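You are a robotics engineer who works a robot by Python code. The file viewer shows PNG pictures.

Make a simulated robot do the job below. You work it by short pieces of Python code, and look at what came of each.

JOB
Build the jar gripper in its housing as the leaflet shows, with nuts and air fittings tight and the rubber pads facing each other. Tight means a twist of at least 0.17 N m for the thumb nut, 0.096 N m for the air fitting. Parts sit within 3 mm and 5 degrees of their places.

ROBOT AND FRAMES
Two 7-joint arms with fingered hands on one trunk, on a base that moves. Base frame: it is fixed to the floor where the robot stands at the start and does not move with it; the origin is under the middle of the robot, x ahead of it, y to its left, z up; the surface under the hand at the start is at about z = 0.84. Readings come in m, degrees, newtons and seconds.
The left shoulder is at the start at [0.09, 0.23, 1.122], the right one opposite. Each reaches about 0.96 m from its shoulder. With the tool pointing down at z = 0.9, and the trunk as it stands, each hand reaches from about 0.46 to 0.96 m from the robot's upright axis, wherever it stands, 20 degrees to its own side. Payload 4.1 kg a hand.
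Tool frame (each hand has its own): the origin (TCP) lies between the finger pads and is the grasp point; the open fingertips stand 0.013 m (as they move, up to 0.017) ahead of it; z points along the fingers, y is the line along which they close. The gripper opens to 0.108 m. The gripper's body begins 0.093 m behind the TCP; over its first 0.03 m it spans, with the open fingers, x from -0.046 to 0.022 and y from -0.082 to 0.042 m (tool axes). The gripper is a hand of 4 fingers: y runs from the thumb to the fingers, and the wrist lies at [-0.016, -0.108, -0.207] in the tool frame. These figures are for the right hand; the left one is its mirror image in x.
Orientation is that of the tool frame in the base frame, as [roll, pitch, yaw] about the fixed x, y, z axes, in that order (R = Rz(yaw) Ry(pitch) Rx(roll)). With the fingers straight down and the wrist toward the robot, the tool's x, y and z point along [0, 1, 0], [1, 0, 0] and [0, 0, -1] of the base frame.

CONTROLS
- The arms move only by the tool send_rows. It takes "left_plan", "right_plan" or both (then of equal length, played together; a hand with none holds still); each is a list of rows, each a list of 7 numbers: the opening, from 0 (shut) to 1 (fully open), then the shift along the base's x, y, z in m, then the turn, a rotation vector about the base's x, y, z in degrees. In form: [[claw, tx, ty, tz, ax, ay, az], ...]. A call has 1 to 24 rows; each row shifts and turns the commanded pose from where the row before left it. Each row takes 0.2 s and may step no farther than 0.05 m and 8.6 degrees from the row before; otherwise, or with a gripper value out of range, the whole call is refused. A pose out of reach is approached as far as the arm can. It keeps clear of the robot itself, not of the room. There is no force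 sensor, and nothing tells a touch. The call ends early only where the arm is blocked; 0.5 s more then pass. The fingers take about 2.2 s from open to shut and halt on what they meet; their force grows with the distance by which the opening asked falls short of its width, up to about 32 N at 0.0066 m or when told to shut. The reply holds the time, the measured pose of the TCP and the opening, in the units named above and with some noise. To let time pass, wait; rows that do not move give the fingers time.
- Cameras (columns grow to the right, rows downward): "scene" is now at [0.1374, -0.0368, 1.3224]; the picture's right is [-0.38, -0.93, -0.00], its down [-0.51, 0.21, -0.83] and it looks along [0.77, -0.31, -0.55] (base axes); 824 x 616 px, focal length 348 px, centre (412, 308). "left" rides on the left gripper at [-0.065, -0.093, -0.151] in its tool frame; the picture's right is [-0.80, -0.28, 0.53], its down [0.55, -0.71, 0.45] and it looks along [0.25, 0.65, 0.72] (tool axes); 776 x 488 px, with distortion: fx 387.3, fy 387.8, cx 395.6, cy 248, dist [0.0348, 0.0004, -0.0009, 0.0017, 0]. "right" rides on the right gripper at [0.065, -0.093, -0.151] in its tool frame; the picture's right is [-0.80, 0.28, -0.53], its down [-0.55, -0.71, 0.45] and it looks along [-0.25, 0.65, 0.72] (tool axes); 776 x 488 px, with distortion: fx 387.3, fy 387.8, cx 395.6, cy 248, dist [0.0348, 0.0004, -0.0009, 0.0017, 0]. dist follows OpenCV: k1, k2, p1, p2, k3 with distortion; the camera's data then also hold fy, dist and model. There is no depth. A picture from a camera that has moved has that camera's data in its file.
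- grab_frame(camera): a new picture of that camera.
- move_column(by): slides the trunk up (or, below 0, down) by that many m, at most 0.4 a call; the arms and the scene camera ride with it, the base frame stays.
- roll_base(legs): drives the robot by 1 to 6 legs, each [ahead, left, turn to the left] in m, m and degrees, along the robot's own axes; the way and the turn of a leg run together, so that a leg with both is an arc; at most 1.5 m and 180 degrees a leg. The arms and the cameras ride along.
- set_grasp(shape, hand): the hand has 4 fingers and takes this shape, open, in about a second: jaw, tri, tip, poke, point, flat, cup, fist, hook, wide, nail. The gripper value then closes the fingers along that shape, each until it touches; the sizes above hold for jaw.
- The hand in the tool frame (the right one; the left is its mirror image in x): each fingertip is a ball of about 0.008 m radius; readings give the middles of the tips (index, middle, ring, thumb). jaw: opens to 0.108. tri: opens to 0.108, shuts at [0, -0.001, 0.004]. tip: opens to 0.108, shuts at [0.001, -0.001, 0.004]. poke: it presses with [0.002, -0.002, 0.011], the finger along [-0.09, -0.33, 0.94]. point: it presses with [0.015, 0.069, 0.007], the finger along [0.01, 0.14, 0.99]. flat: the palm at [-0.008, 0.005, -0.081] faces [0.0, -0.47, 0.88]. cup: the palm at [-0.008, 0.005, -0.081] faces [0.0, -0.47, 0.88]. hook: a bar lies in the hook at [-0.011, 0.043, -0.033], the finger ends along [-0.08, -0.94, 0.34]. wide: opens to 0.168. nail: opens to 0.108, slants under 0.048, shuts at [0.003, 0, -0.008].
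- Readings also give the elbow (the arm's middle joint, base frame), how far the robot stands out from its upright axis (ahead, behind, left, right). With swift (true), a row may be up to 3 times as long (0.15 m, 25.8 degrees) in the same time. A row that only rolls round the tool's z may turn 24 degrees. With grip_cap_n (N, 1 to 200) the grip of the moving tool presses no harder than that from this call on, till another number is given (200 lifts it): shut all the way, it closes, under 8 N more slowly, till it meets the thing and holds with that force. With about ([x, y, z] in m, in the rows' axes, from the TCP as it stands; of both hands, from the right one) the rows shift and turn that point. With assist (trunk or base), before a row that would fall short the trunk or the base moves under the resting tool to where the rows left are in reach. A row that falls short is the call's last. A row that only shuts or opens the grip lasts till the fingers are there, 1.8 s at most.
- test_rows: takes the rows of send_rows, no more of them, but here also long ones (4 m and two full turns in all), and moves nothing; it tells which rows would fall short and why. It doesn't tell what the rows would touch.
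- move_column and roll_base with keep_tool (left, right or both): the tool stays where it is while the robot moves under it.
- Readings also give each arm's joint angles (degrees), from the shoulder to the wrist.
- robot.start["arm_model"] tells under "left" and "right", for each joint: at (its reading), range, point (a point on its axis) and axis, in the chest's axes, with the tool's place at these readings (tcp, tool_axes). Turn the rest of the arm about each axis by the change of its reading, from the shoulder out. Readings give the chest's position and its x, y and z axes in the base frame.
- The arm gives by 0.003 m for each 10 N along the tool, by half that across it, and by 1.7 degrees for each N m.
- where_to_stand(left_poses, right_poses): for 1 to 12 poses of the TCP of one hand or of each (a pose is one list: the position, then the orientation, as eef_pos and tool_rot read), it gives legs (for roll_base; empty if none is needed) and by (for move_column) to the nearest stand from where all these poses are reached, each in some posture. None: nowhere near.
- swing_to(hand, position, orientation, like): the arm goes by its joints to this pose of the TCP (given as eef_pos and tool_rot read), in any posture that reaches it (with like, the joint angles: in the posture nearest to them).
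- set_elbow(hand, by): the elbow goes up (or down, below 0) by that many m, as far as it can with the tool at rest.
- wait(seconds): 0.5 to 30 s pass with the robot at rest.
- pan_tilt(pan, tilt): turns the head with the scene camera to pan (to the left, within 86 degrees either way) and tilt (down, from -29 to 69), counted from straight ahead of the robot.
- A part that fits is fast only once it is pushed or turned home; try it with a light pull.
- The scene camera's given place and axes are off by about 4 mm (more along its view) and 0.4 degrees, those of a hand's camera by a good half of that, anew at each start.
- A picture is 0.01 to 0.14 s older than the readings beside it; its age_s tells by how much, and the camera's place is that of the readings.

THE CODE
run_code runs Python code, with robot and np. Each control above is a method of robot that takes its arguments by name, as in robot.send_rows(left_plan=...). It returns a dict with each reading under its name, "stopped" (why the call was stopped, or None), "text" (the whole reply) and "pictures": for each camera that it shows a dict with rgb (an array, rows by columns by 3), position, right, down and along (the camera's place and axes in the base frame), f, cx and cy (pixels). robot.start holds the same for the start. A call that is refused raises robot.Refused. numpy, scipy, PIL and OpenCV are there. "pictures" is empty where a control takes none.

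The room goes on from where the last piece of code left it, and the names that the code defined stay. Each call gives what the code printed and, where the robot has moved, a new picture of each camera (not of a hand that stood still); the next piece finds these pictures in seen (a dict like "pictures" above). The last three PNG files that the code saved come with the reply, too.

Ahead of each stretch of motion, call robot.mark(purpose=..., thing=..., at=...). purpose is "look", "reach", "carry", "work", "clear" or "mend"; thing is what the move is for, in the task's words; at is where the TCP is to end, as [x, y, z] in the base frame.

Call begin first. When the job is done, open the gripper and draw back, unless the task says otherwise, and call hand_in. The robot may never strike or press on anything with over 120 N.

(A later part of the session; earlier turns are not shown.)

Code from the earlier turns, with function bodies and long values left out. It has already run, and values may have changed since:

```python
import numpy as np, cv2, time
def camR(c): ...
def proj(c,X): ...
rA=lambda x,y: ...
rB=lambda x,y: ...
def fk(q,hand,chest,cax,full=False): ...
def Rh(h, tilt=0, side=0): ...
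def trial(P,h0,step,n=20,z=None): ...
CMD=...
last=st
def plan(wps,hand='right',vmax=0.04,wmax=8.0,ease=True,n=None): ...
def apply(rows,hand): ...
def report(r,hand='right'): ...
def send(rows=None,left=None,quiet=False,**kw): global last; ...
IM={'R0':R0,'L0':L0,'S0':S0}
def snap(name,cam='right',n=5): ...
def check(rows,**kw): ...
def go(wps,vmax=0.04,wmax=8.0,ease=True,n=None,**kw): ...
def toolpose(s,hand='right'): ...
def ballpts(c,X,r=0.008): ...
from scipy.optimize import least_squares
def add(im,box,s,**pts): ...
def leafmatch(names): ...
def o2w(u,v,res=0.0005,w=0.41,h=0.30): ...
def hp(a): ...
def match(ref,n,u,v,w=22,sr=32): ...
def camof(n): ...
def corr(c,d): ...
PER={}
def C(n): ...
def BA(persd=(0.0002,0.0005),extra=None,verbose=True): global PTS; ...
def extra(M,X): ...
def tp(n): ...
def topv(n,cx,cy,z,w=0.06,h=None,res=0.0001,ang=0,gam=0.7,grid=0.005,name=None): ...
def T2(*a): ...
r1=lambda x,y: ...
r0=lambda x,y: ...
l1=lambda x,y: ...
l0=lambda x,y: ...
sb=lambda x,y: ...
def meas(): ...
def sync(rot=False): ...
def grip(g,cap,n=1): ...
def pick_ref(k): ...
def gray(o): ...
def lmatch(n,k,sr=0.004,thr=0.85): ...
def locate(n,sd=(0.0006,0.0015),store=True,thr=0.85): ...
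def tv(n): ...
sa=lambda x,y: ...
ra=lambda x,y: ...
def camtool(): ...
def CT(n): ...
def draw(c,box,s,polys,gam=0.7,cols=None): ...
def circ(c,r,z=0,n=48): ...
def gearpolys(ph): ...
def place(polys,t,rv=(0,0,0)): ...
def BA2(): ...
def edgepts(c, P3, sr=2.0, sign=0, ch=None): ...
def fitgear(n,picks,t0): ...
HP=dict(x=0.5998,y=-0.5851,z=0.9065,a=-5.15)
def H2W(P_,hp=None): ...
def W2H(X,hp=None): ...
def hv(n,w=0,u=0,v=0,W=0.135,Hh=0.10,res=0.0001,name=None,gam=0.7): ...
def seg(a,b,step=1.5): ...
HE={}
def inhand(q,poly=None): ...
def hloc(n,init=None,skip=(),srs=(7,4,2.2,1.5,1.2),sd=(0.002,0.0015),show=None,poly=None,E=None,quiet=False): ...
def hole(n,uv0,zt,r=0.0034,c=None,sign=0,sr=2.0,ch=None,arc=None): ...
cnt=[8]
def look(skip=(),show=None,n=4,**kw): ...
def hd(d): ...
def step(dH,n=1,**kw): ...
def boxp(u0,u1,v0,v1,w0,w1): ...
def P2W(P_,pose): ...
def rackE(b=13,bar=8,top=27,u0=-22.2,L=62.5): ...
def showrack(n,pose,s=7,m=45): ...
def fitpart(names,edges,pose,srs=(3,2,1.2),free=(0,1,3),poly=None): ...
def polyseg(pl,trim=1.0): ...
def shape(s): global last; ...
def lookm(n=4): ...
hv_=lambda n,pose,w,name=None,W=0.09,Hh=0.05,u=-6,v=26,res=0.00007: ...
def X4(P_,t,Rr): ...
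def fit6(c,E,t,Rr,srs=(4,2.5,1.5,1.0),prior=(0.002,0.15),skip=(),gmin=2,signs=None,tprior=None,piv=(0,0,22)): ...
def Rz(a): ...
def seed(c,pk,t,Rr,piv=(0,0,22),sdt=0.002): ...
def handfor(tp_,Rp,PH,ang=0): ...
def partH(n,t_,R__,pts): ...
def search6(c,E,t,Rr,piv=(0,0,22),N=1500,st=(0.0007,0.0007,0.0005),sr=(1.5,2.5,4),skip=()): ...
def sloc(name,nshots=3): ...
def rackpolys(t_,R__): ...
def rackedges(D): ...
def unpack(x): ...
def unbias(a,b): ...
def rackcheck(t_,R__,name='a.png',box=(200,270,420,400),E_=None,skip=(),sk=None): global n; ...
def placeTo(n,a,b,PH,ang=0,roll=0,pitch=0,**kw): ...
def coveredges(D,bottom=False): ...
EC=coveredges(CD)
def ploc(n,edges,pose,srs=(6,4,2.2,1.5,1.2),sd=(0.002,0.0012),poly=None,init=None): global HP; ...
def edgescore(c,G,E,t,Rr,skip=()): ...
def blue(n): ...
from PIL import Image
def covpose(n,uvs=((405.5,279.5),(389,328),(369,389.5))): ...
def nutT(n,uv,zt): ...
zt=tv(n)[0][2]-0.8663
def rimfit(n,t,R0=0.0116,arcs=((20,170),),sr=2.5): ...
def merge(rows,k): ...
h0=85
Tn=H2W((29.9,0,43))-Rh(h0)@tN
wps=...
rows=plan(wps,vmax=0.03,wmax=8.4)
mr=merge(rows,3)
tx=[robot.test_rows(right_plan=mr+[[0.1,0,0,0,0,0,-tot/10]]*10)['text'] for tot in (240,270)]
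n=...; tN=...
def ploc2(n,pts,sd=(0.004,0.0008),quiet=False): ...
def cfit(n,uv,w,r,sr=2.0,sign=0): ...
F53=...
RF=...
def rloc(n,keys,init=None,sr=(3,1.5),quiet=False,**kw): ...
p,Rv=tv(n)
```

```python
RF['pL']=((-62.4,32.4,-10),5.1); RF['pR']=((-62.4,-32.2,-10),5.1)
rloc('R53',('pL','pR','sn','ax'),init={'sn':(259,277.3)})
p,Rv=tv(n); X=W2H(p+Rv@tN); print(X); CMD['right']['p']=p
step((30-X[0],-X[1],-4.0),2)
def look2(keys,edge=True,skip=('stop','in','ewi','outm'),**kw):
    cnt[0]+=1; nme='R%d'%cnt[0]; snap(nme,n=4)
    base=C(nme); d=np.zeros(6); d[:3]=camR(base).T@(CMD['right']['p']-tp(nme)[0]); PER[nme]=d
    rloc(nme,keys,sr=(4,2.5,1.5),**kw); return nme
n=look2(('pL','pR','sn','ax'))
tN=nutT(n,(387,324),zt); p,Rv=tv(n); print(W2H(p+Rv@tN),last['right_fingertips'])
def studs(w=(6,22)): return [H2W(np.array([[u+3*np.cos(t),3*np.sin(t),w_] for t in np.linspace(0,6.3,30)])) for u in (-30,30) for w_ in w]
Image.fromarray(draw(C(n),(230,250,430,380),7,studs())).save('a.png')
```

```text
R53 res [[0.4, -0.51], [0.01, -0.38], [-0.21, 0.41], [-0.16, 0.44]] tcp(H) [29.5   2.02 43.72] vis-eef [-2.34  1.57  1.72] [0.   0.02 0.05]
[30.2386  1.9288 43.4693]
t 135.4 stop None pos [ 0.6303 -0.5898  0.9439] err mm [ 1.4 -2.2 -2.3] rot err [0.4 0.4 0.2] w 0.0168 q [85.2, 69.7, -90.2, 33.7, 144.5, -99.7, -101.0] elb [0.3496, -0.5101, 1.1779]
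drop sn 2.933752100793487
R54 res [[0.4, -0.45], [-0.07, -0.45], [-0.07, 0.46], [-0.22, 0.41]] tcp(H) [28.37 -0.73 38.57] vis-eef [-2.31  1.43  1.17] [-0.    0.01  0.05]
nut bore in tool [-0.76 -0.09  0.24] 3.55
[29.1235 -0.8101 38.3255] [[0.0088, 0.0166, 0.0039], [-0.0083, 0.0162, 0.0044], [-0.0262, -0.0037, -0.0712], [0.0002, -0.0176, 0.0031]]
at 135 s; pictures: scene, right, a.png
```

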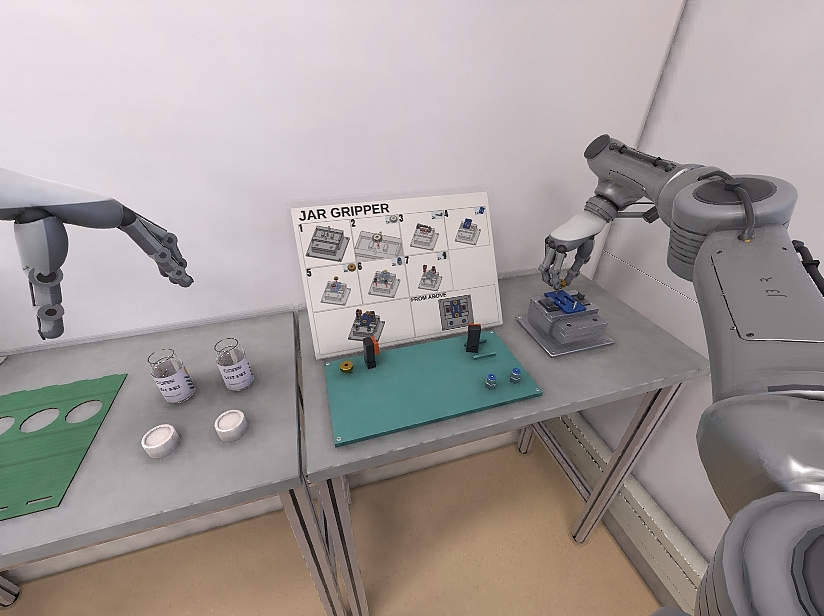

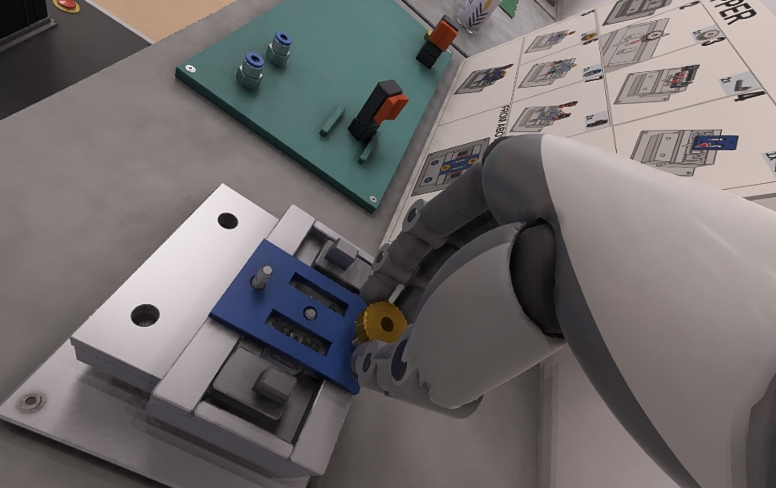

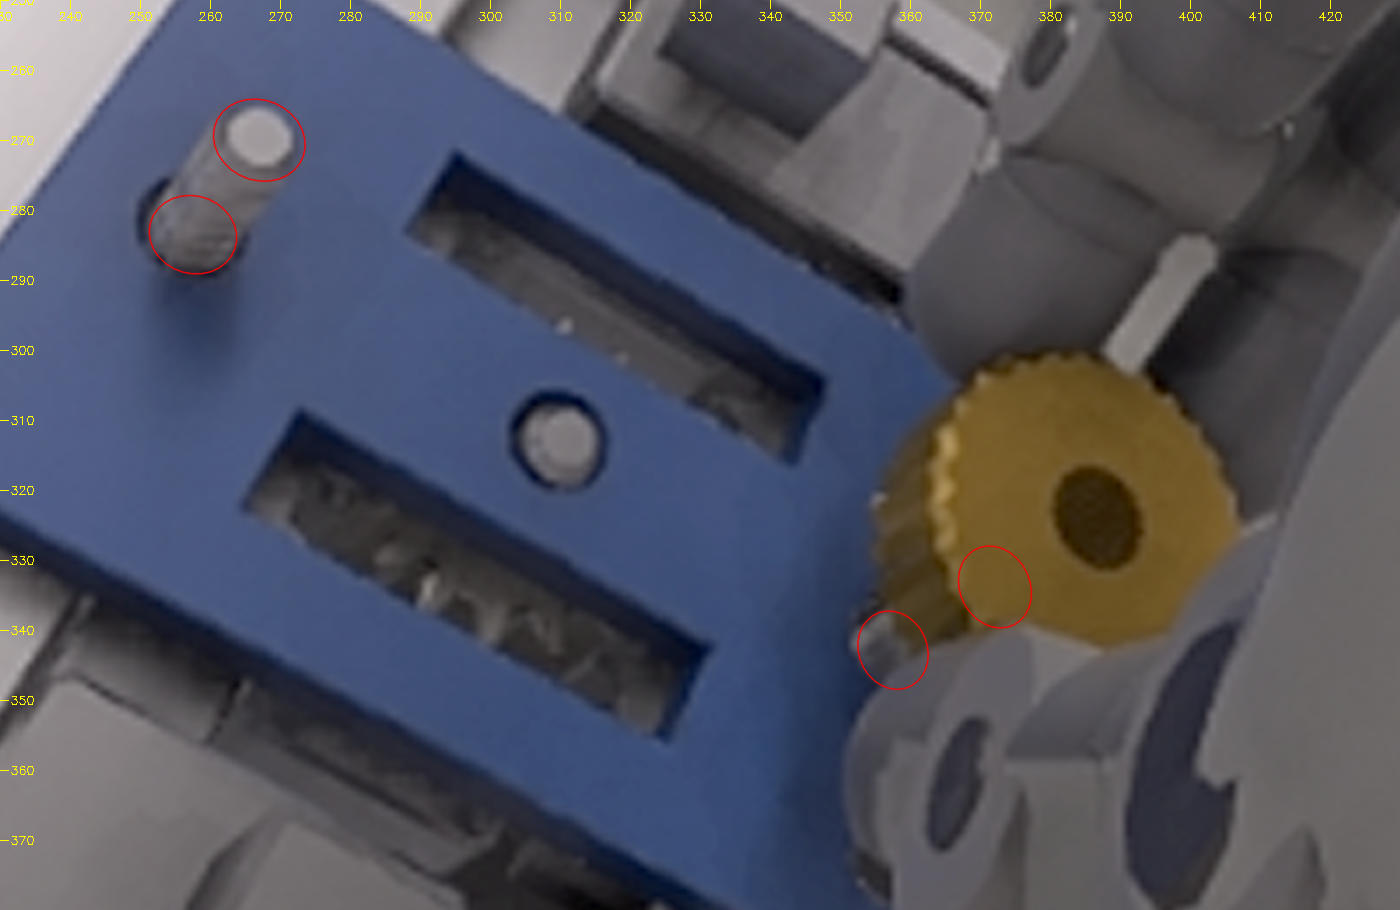

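```python
CMD['right']['p']=p
step((0.6,0.6,-0.3),1,quiet=True); step((0,0,-3.0),2)
n=look2(('pL','pR','sn','ax'))
tN=nutT(n,(387,324),zt); p,Rv=tv(n); print(W2H(p+Rv@tN),last['right_fingertips'])
Image.fromarray(draw(C(n),(230,250,430,380),7,studs())).save('a.png')
```

```text
t 137.2 stop None pos [ 0.632  -0.5877  0.9398] err mm [ 3.4  0.1 -2. ] rot err [0.4 0.4 0.2] w 0.0169 q [84.9, 69.2, -89.9, 33.2, 144.3, -99.7, -101.1] elb [0.3518, -0.5096, 1.174]
R55 res [[0.45, -0.58], [-0.08, -0.56], [-0.03, 0.63], [-0.3, 0.47]] tcp(H) [30.09  0.66 35.83] vis-eef [-2.17  0.55  2.53] [0.   0.02 0.06]
nut bore in tool [-0.85 -0.04  0.24] 3.54
[30.9349  0.624  35.5784] [[0.0088, 0.0166, 0.0039], [-0.0083, 0.0162, 0.0044], [-0.0262, -0.0037, -0.0712], [0.0002, -0.0176, 0.0031]]
at 137 s; pictures: scene, right, a.png
```

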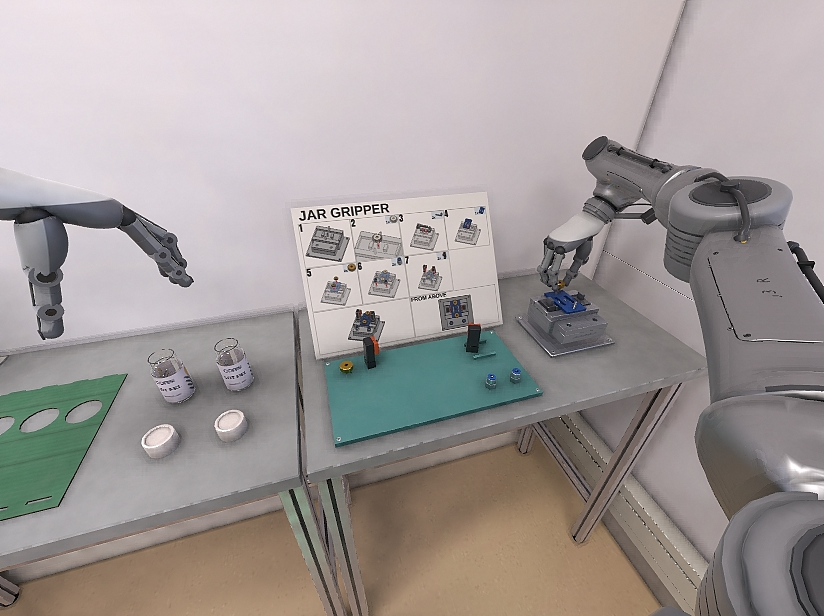

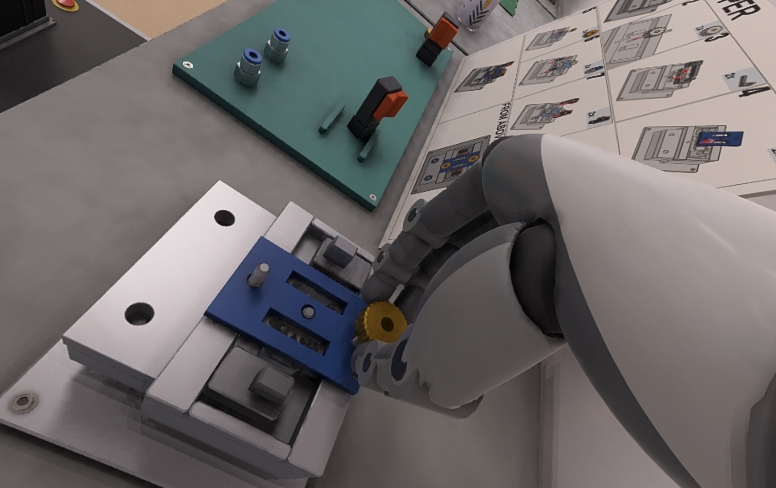

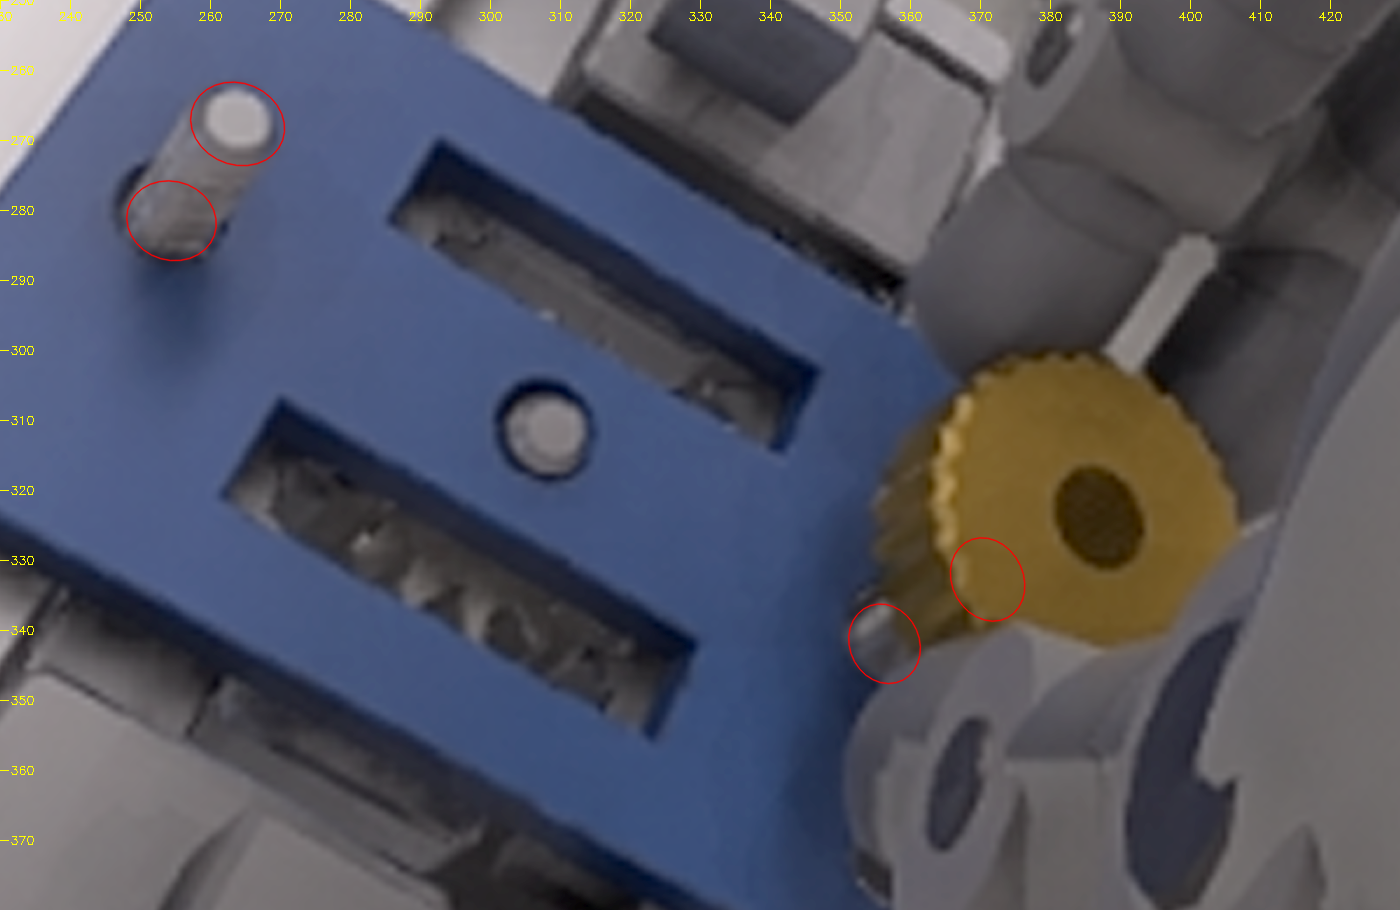

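```python
CMD['right']['p']=p
step((-0.5,-0.3,-2.5),2)
n=look2(('pL','pR','sn','ax'))
tN=nutT(n,(387,324),zt); p,Rv=tv(n); print(W2H(p+Rv@tN),last['right_fingertips'])
Image.fromarray(np.hstack([draw(CT(k),(340,280,430,370),6,[circ(np.array([-0.76e-3,-0.09e-3,0]),0.012,zt+0.0008,48),circ(np.array([-0.76e-3,-0.09e-3,0]),0.0036,zt,48),circ(np.array([-0.76e-3,-0.09e-3,0]),0.012,zt+0.0103,48)]) for k in ('R54','R55',n)])).save('a.png')
```

```text
t 138.2 stop None pos [ 0.6321 -0.5878  0.9382] err mm [ 2.8 -0.4 -1.6] rot err [0.4 0.4 0.2] w 0.0184 q [84.7, 69.4, -89.8, 33.5, 144.3, -99.4, -101.2] elb [0.3483, -0.5095, 1.1757]
R56 res [[0.34, -0.52], [-0.01, -0.37], [-0.06, 0.45], [-0.24, 0.4]] tcp(H) [29.47 -0.04 33.71] vis-eef [-2.95  0.01  2.01] [0.   0.01 0.05]
nut bore in tool [-0.88  0.14  0.24] 3.53
[30.3495  0.1056 33.4618] [[0.0088, 0.0166, 0.0039], [-0.0083, 0.0162, 0.0044], [-0.0262, -0.0037, -0.0712], [0.0002, -0.0176, 0.0031]]
at 138 s; pictures: scene, a.png
```

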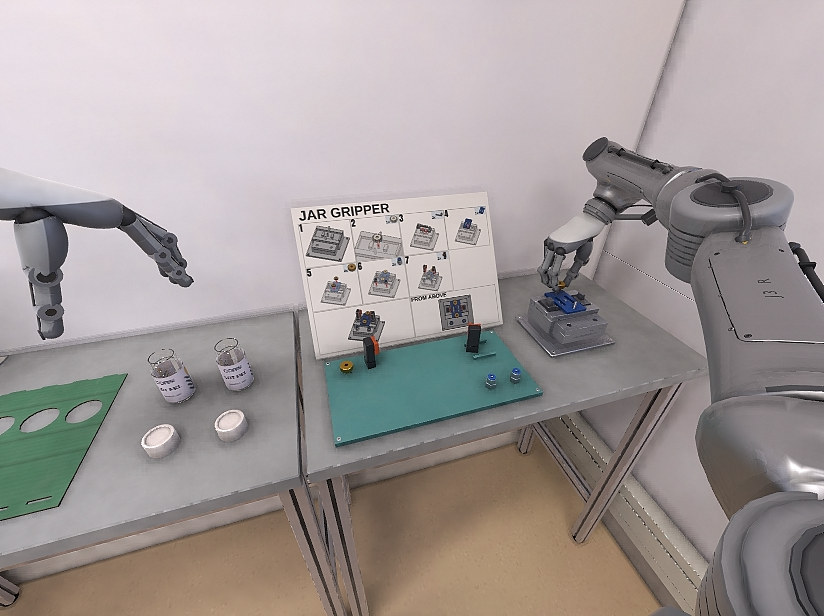

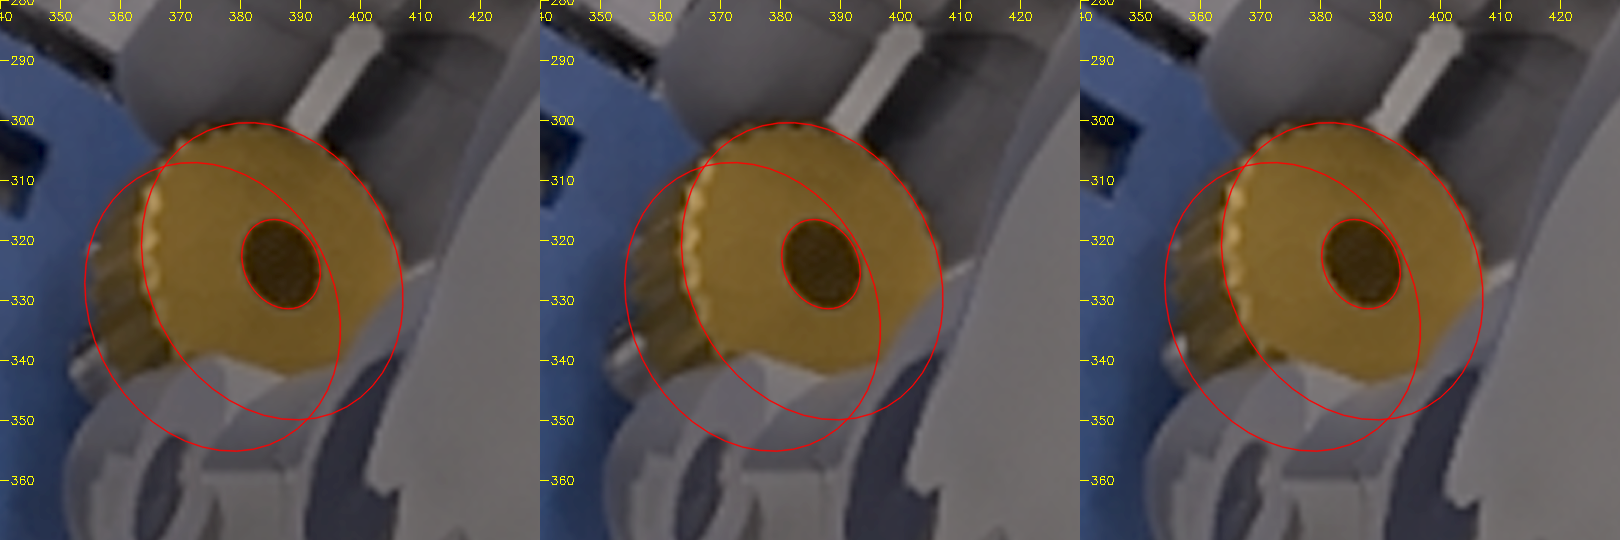

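```python
CMD['right']['p']=p
step((0,0,-2.0),1)
n=look2(('pL','pR','sn','ax'))
tN=nutT(n,(387,324),zt); p,Rv=tv(n); print(W2H(p+Rv@tN),last['right_fingertips'])
def cmpN(ks,t=np.array([-0.76e-3,-0.09e-3,0]),name='a.png'): Image.fromarray(np.hstack([draw(CT(k),(340,280,430,370),6,[circ(t,0.012,zt+0.0008,48),circ(t,0.0036,zt,48),circ(t,0.012,zt+0.0103,48)]) for k in ks])).save(name)
cmpN(('R55','R56',n))
```

```text
t 138.9 stop None pos [ 0.63   -0.5891  0.9365] err mm [ 0.9 -1.3 -1.7] rot err [0.4 0.4 0.2] w 0.0184 q [84.5, 69.6, -89.9, 33.9, 144.4, -99.1, -101.2] elb [0.3509, -0.513, 1.174]
R57 res [[0.43, -0.63], [-0.01, -0.45], [-0.09, 0.56], [-0.29, 0.47]] tcp(H) [29.15 -0.09 32.08] vis-eef [-1.18  1.3   2.08] [0.   0.02 0.06]
nut bore in tool [-0.87  0.14  0.24] 3.54
[30.0153  0.0574 31.8272] [[0.0088, 0.0166, 0.0039], [-0.0083, 0.0162, 0.0044], [-0.0262, -0.0037, -0.0712], [0.0002, -0.0176, 0.0031]]
at 139 s; pictures: scene, a.png
```

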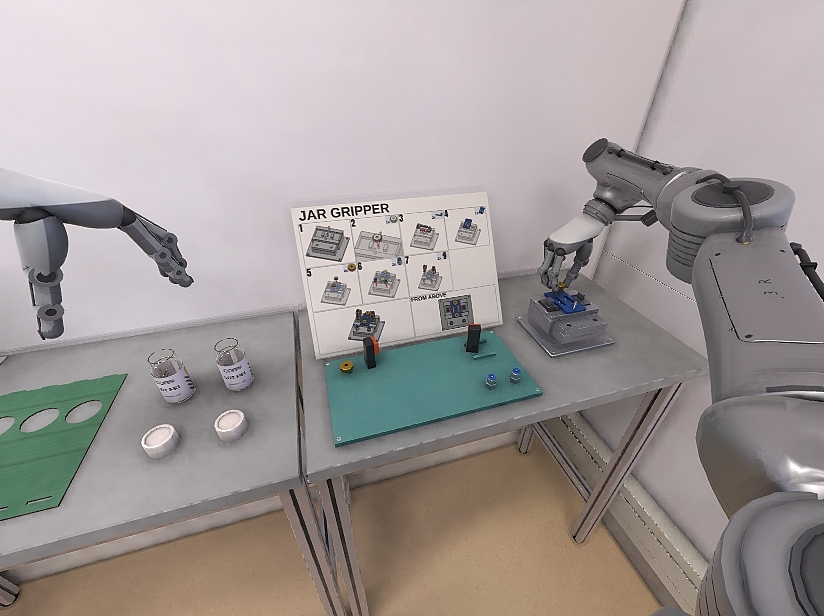

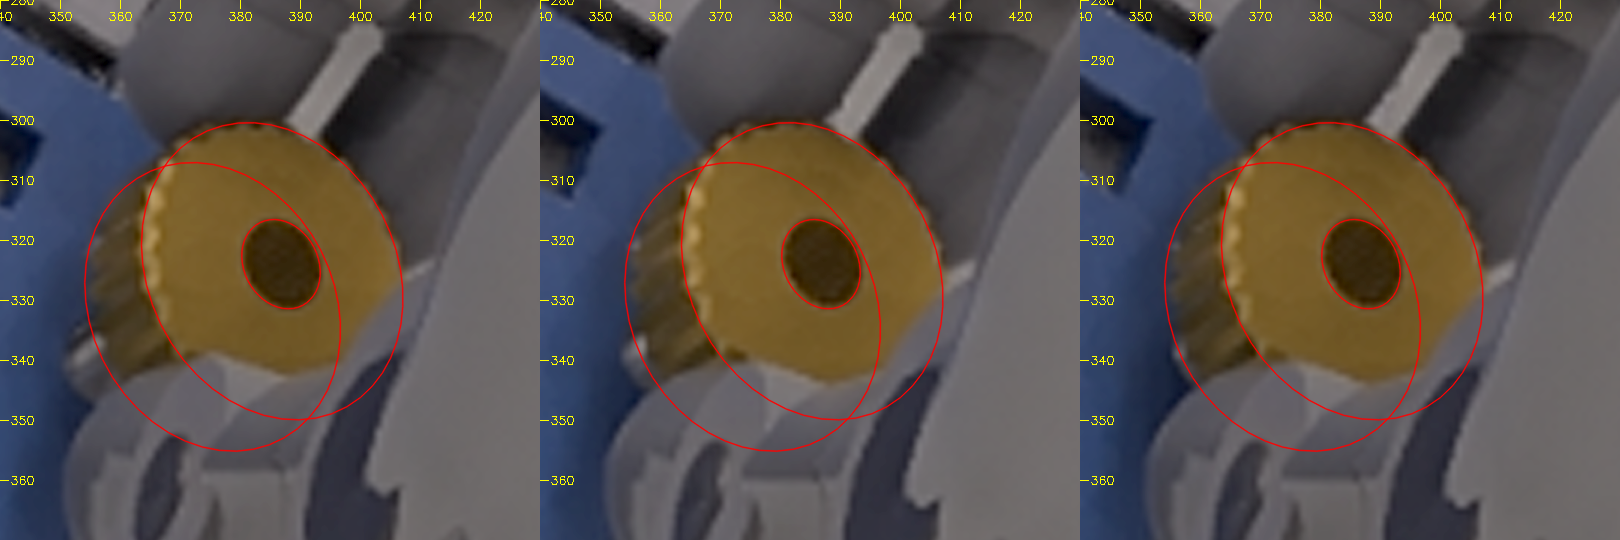

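```python
CMD['right']['p']=p
step((0,0,-5.0),3)
n=look2(('pL','pR','sn','ax'))
tN=nutT(n,(387,324),zt); p,Rv=tv(n); print(W2H(p+Rv@tN),last['right_fingertips'])
cmpN(('R56','R57',n))
```

```text
t 140.0 stop None pos [ 0.631  -0.5891  0.9311] err mm [ 2.2 -1.3 -2.5] rot err [0.4 0.3 0.1] w 0.0175 q [83.9, 69.8, -89.7, 34.6, 144.4, -98.5, -101.3] elb [0.3489, -0.5142, 1.1715]
R58 res [[0.35, -0.53], [-0.02, -0.52], [-0.08, 0.51], [-0.21, 0.51]] tcp(H) [29.08 -0.06 26.68] vis-eef [-2.24  1.33  2.08] [0.   0.01 0.06]
nut bore in tool [-1.25  0.02  0.24] 3.57
[30.3245 -0.0306 26.4273] [[0.0087, 0.0156, 0.0048], [-0.0083, 0.0162, 0.0044], [-0.0262, -0.0037, -0.0712], [0.0002, -0.0176, 0.0031]]
at 140 s; pictures: scene, right, a.png
```

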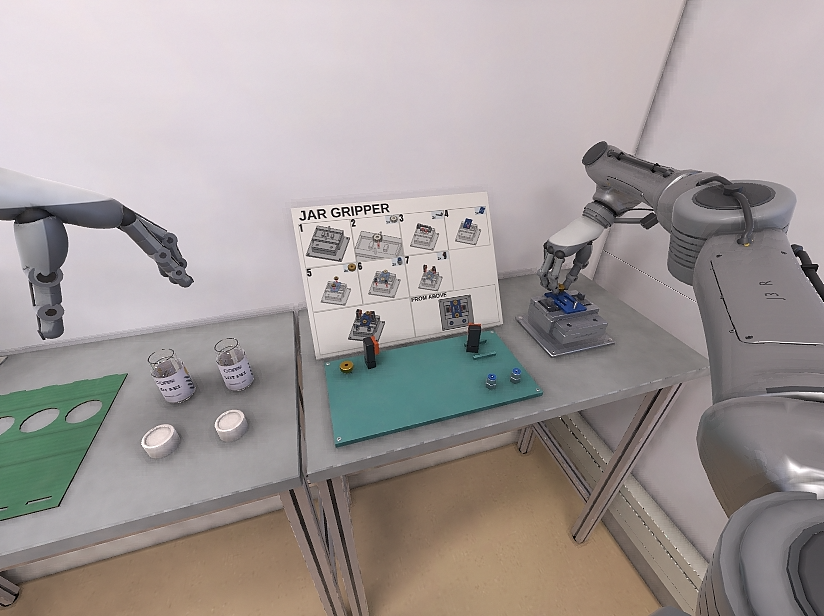

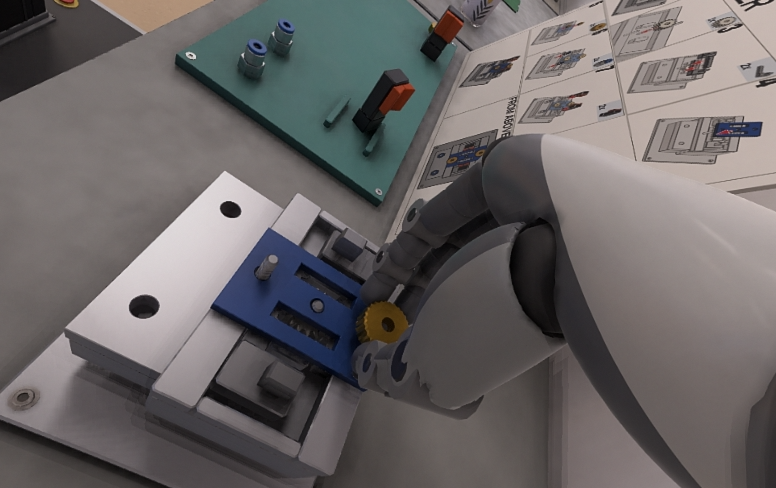

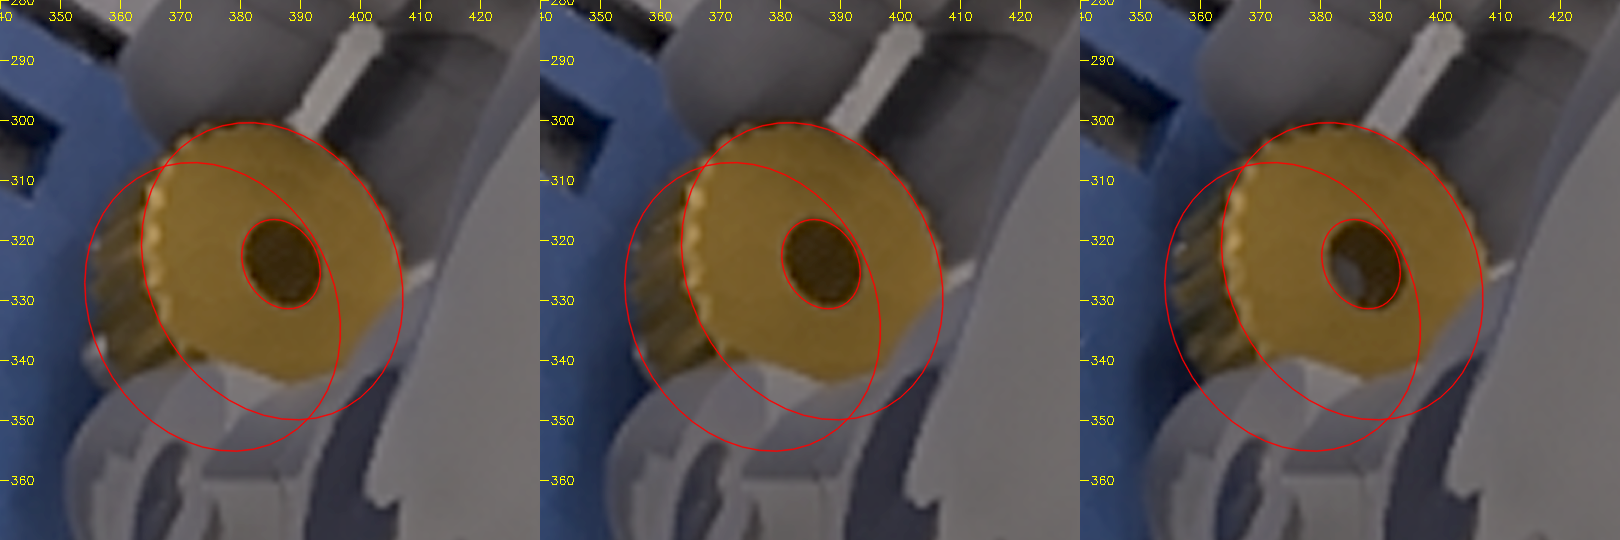

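```python
CMD['right']['p']=p
step((0,0,-3.0),2)
n=look2(('pL','pR','sn','ax'))
tN=nutT(n,(387.5,324),zt); p,Rv=tv(n); print(W2H(p+Rv@tN),last['right_fingertips'])
cmpN(('R57','R58',n))
```

```text
t 140.9 stop None pos [ 0.6302 -0.5886  0.9301] err mm [ 1.4 -0.8 -0.1] rot err [0.4 0.3 0.1] w 0.0196 q [83.7, 69.6, -89.5, 34.3, 144.3, -98.5, -101.5] elb [0.3501, -0.512, 1.1706]
R59 res [[0.53, -0.58], [-0.11, -0.52], [0.03, 0.57], [-0.39, 0.5]] tcp(H) [29.21  0.17 25.3 ] vis-eef [-1.29  1.05  1.7 ] [-0.    0.02  0.07]
nut bore in tool [-1.62  0.84  0.24] 3.6
[30.83    1.0273 25.0591] [[0.0096, 0.0158, 0.0042], [-0.0089, 0.0148, 0.0044], [-0.0262, -0.0037, -0.0712], [0.0002, -0.017, 0.0025]]
at 141 s; pictures: scene, a.png
```

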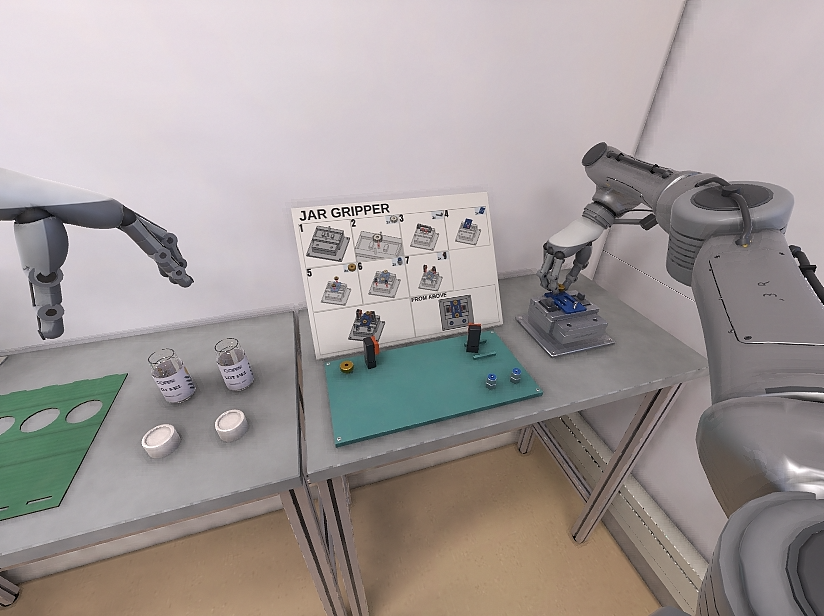

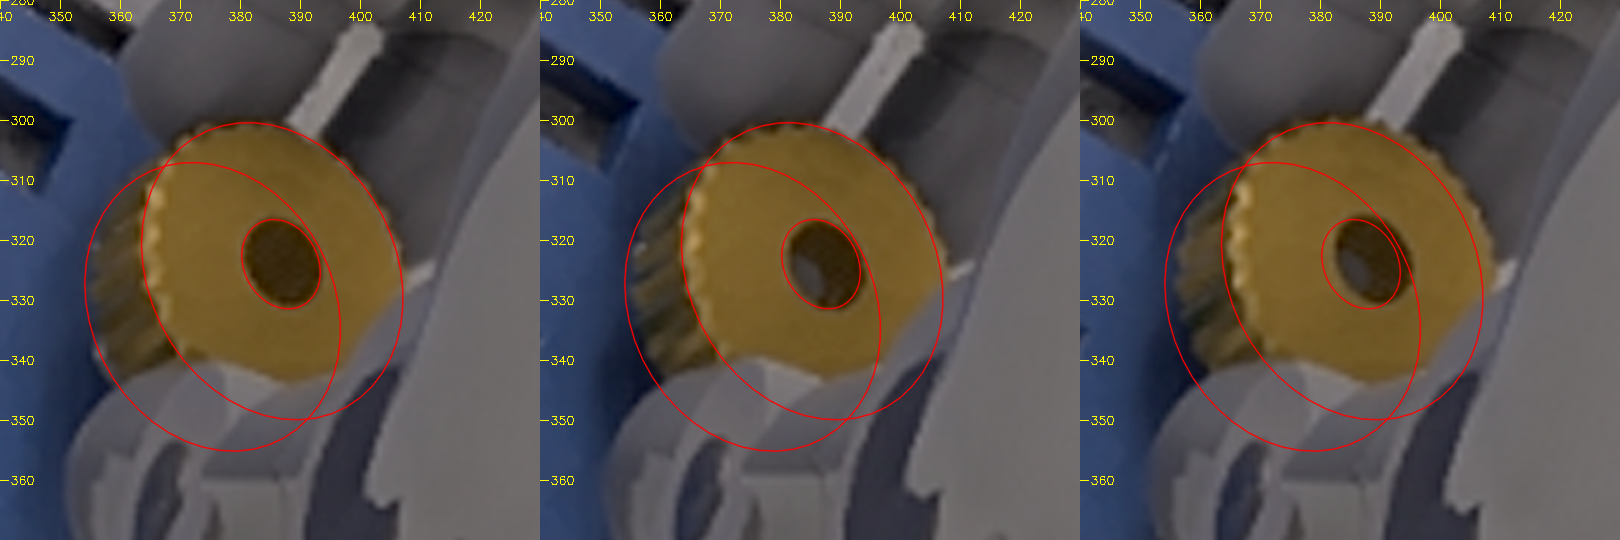

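```python
def heading(): return float(np.degrees(np.arctan2(CMD['right']['R'][1,1],CMD['right']['R'][0,1])))
def turnrows(ang,dW=(0,0,0),off=(0,0,0),g=None,wmax=8.4,ease=True):
    """turn about the vertical through the tool point off; dW: base shift of that point on the way"""
    N=int(np.ceil(abs(ang)/wmax+(1.0 if ease else 0))); w=np.ones(N)
    if ease and N>2: w[0]=0.55; w[-1]=0.45
    s=np.cumsum(w)/w.sum(); R0=CMD['right']['R']; off=np.array(off,float); g0=CMD['right']['g']; g=g0 if g is None else g
    rows=[];pp=-R0@off; a0=0
    for x in s:
        p=np.array(dW)*x-Rz(ang*x)@R0@off
        rows.append([float(g0+(g-g0)*x),*map(float,p-pp),0.0,0.0,float(ang*x-a0)]); pp=p; a0=ang*x
    return rows
robot.mark(purpose='work',thing='thumb nut',at=[float(x) for x in H2W((30,0,24))])
CMD['right']['p']=p
rows=turnrows(-120,dW=(-0.0005,0.0003,0.0003),off=(-0.0008,0,0))
if check(rows): send(rows)
n=look(skip=('stop','in','ewi','outm'),show='a.png'); print(last['right_fingertips'])
```

```text
t 144.6 stop None pos [ 0.6321 -0.5872  0.9299] err mm [ 2.4 -0.5 -2.2] rot err [ 0.1 -0.2  0.4] w 0.0183 q [98.1, 95.2, -114.9, 105.6, 63.2, -50.8, 78.7] elb [0.1999, -0.5835, 1.2268]
R60 pts 77 med 0.11 tcp(H) [30.54  0.19 23.83] vis-raw [-0.31 -0.41  0.35] vis-eef [-1.87 -0.45  0.43] rot [-0.02  0.01  0.04]
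[[0.0091, 0.0158, 0.0041], [-0.0096, 0.0158, 0.004], [-0.0262, -0.0037, -0.0712], [-0.0002, -0.0167, 0.0033]]
at 145 s; pictures: scene, right, a.png
```

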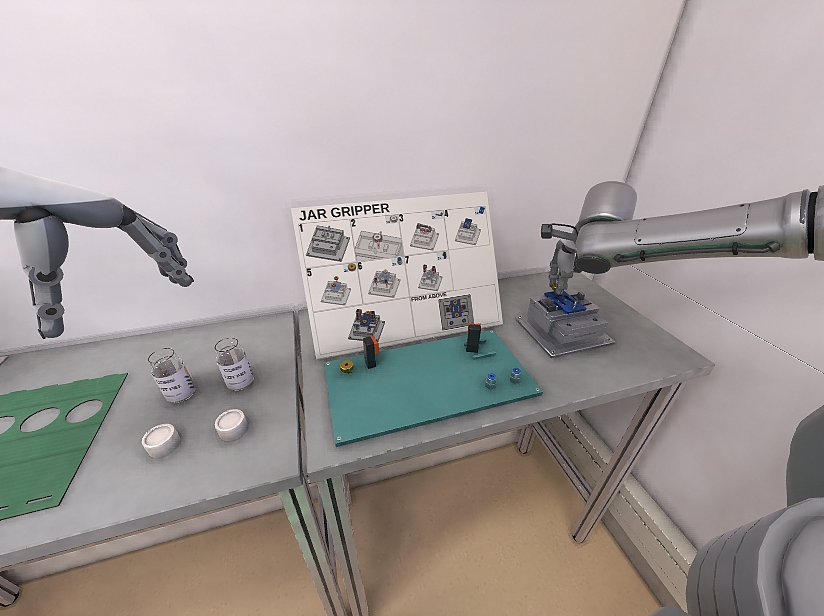

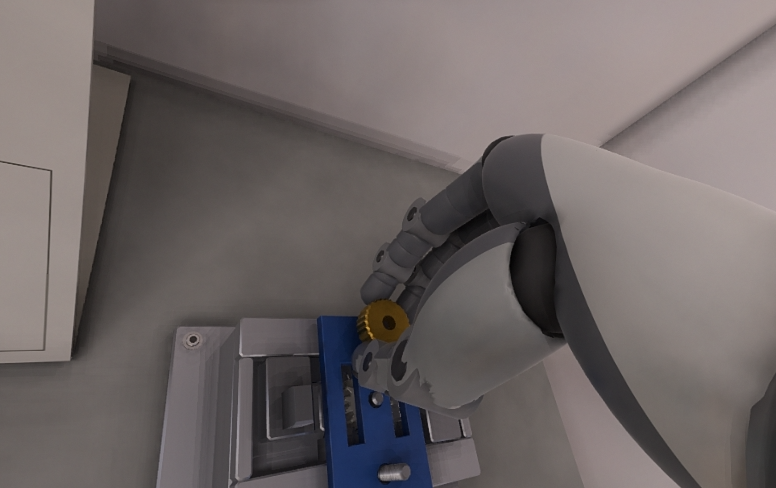

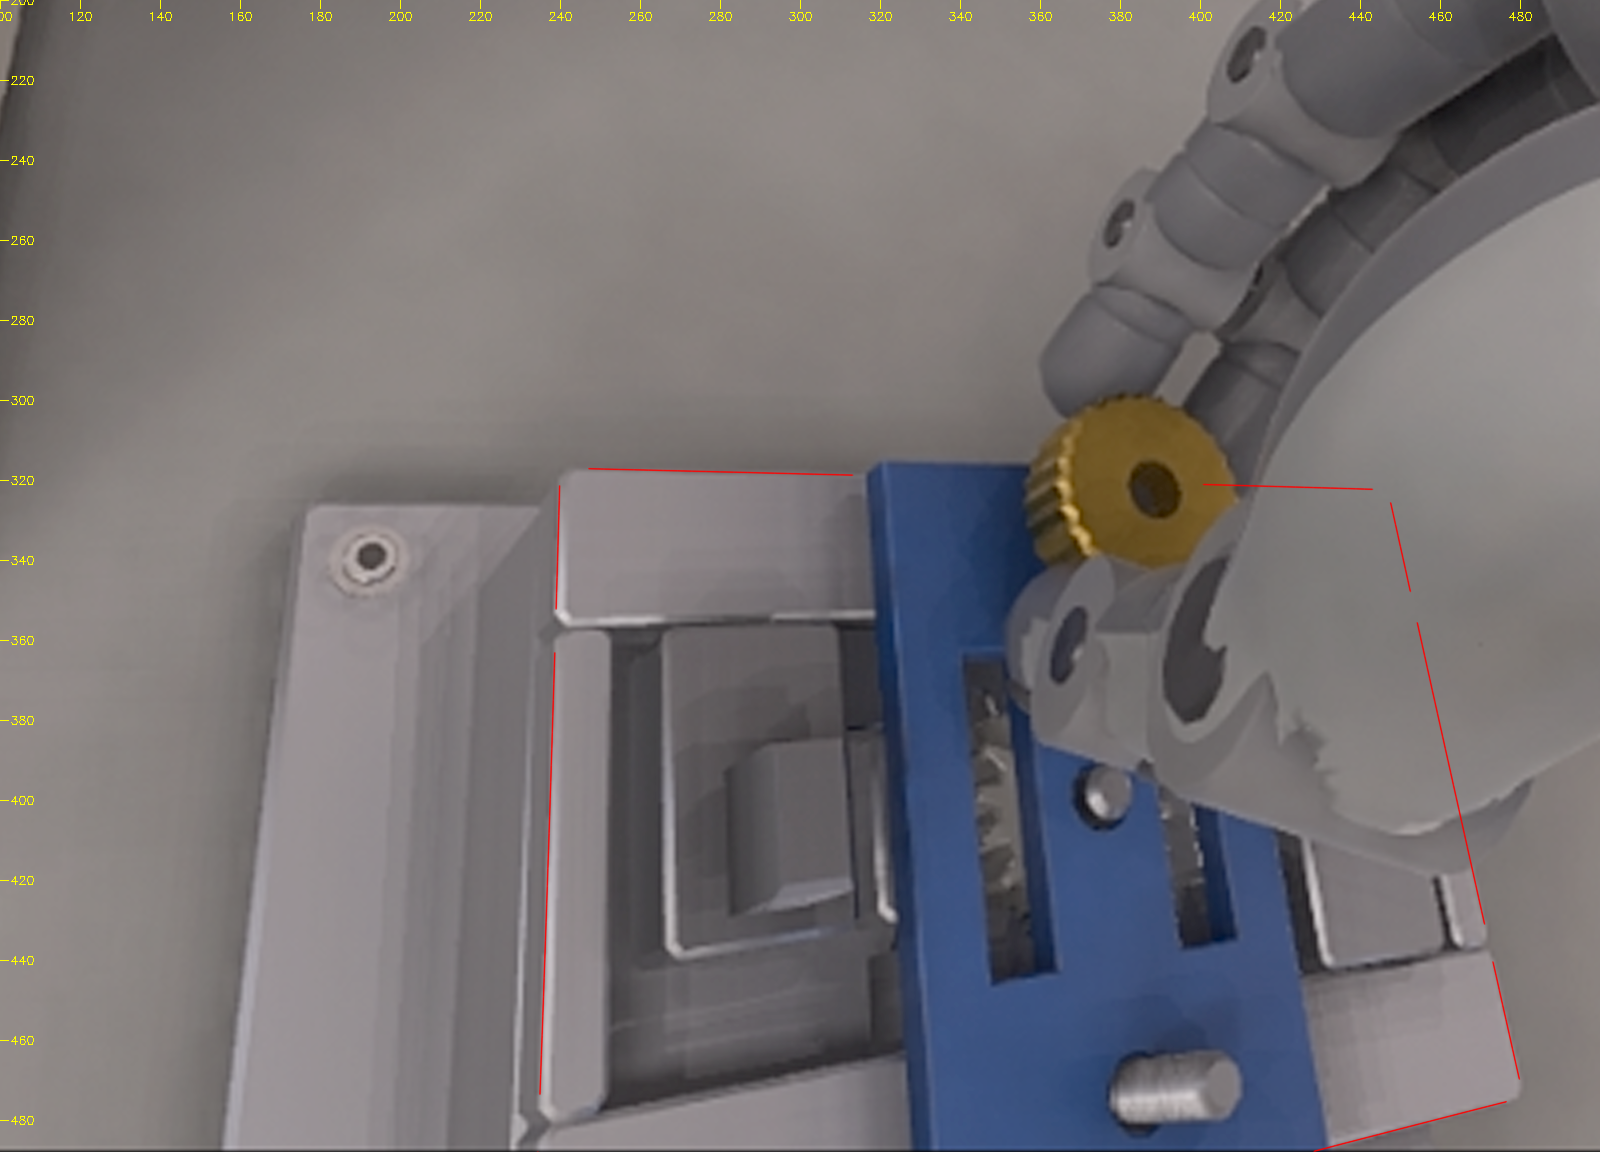

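```python
def nutH(n,uS,uv=(388,323),r=0.00355,quiet=False,vS=0):
    c=CT(n); im=c['rgb'].astype(np.float32)
    t,rr=hole(n,uv,0.0,r,sr=2.5,c=dict(c,rgb=np.dstack([np.clip(1.5*im[...,0]-1.0*im[...,2],0,255).astype(np.uint8)]*3)))
    p,Rv=tv(n); X=W2H(p+Rv@t); O=W2H(C(n)['position']); d=X-O
    s=((np.array([uS,vS])-O[:2])@d[:2])/(d[:2]@d[:2]); Y=O+s*d
    if not quiet: print(n,'nut top',Y.round(2),'r',round(rr*1e3*s,2),'in tool',((H2W(Y)-p)@Rv*1e3).round(2))
    return Y
for k in ('R58','R59','R60'): nutH(k,30)
def crop(ks,box=(340,280,430,370),f=6,name='a.png',gam=0.6):
    Image.fromarray(np.hstack([(255*(cv2.resize(IM[k]['rgb'][box[1]:box[3],box[0]:box[2]],None,fx=f,fy=f,interpolation=cv2.INTER_CUBIC)/255.)**gam).astype(np.uint8) for k in ks])).save(name)
crop(('R58','R59','R60'),(350,292,416,352),8)
```

```text
R58 nut top [30.22 -0.15 26.57] r 3.54 in tool [-1.15 -0.1   0.1 ]
R59 nut top [30.12 -0.07 26.75] r 3.54 in tool [-0.89 -0.25 -1.45]
R60 nut top [30.08  0.04 25.97] r 3.51 in tool [-0.35 -0.32 -2.14]
at 145 s; pictures: a.png
```

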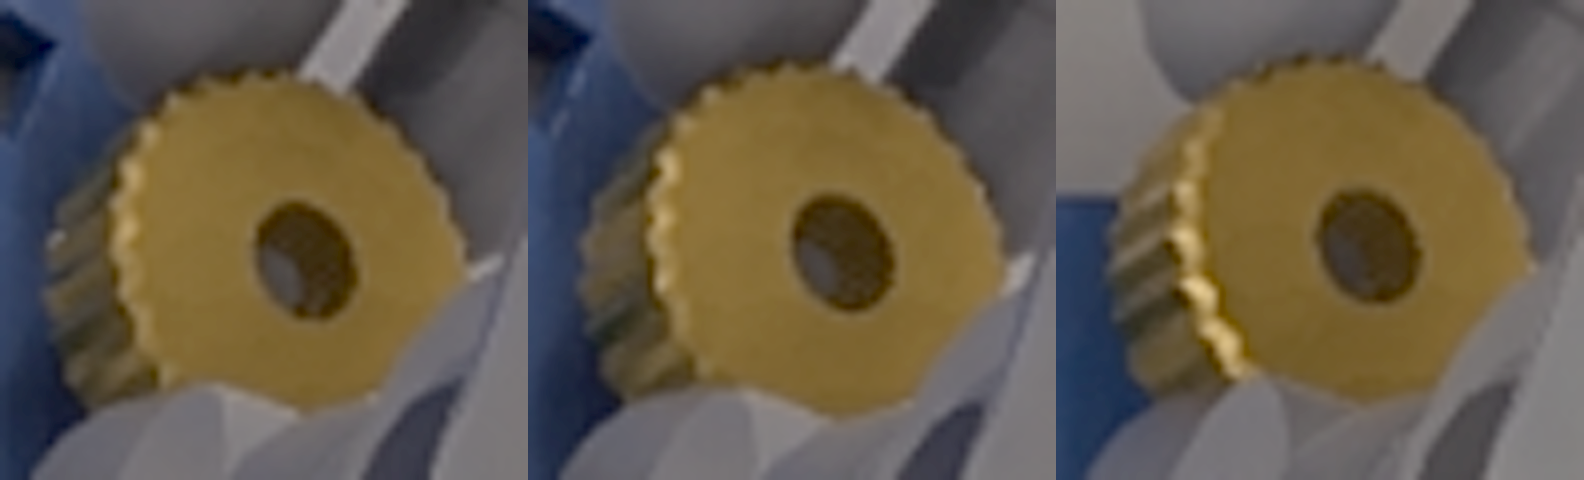

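```python
def rollrows(ang,g=None,wmax=16,ends=(0.5,0.4)):
    N=max(1,int(np.ceil(abs(ang)/wmax+2-sum(ends)))); w=np.ones(N)
    if N>2: w[0]=ends[0]; w[-1]=ends[1]
    a=w/w.sum()*ang; g=CMD['right']['g'] if g is None else g
    return [[float(g),0.0,0.0,0.0,0.0,0.0,float(x)] for x in a]
CMD['right']['p']=tv(n)[0]
rows=[[0.1,-0.0004,0,0.0006,0,0,-6.0]]+rollrows(-109,wmax=13,ends=(0.9,0.4))
if check(rows):
    try: send(rows)
    except robot.Refused as e: print('refused',e)
n=look(skip=('stop','in','ewi','outm'),show='b.png'); print(last['right_fingertips']); nutH(n,30); crop(('R59','R60',n),(350,292,416,352),8)
```

```text
t 147.3 stop None pos [ 0.6324 -0.5876  0.9298] err mm [ 2.6  0.1 -1.1] rot err [-0.5  0.1  0.1] w 0.0163 q [95.9, 63.4, -113.1, 61.2, 106.3, -106.8, 157.9] elb [0.3773, -0.4741, 1.2069]
R61 pts 87 med 0.12 tcp(H) [29.13 -0.05 24.38] vis-raw [-2.87  0.1   0.87] vis-eef [-3.59 -0.16  1.08] rot [0.01 0.02 0.02]
[[0.0088, 0.0153, 0.0039], [-0.0087, 0.0142, 0.0046], [-0.0262, -0.0037, -0.0712], [0.0001, -0.0182, 0.0024]]
R61 nut top [29.99  0.22 25.7 ] r 3.5 in tool [ 0.29 -0.85 -1.32]
at 147 s; pictures: scene, right, b.png, a.png
```

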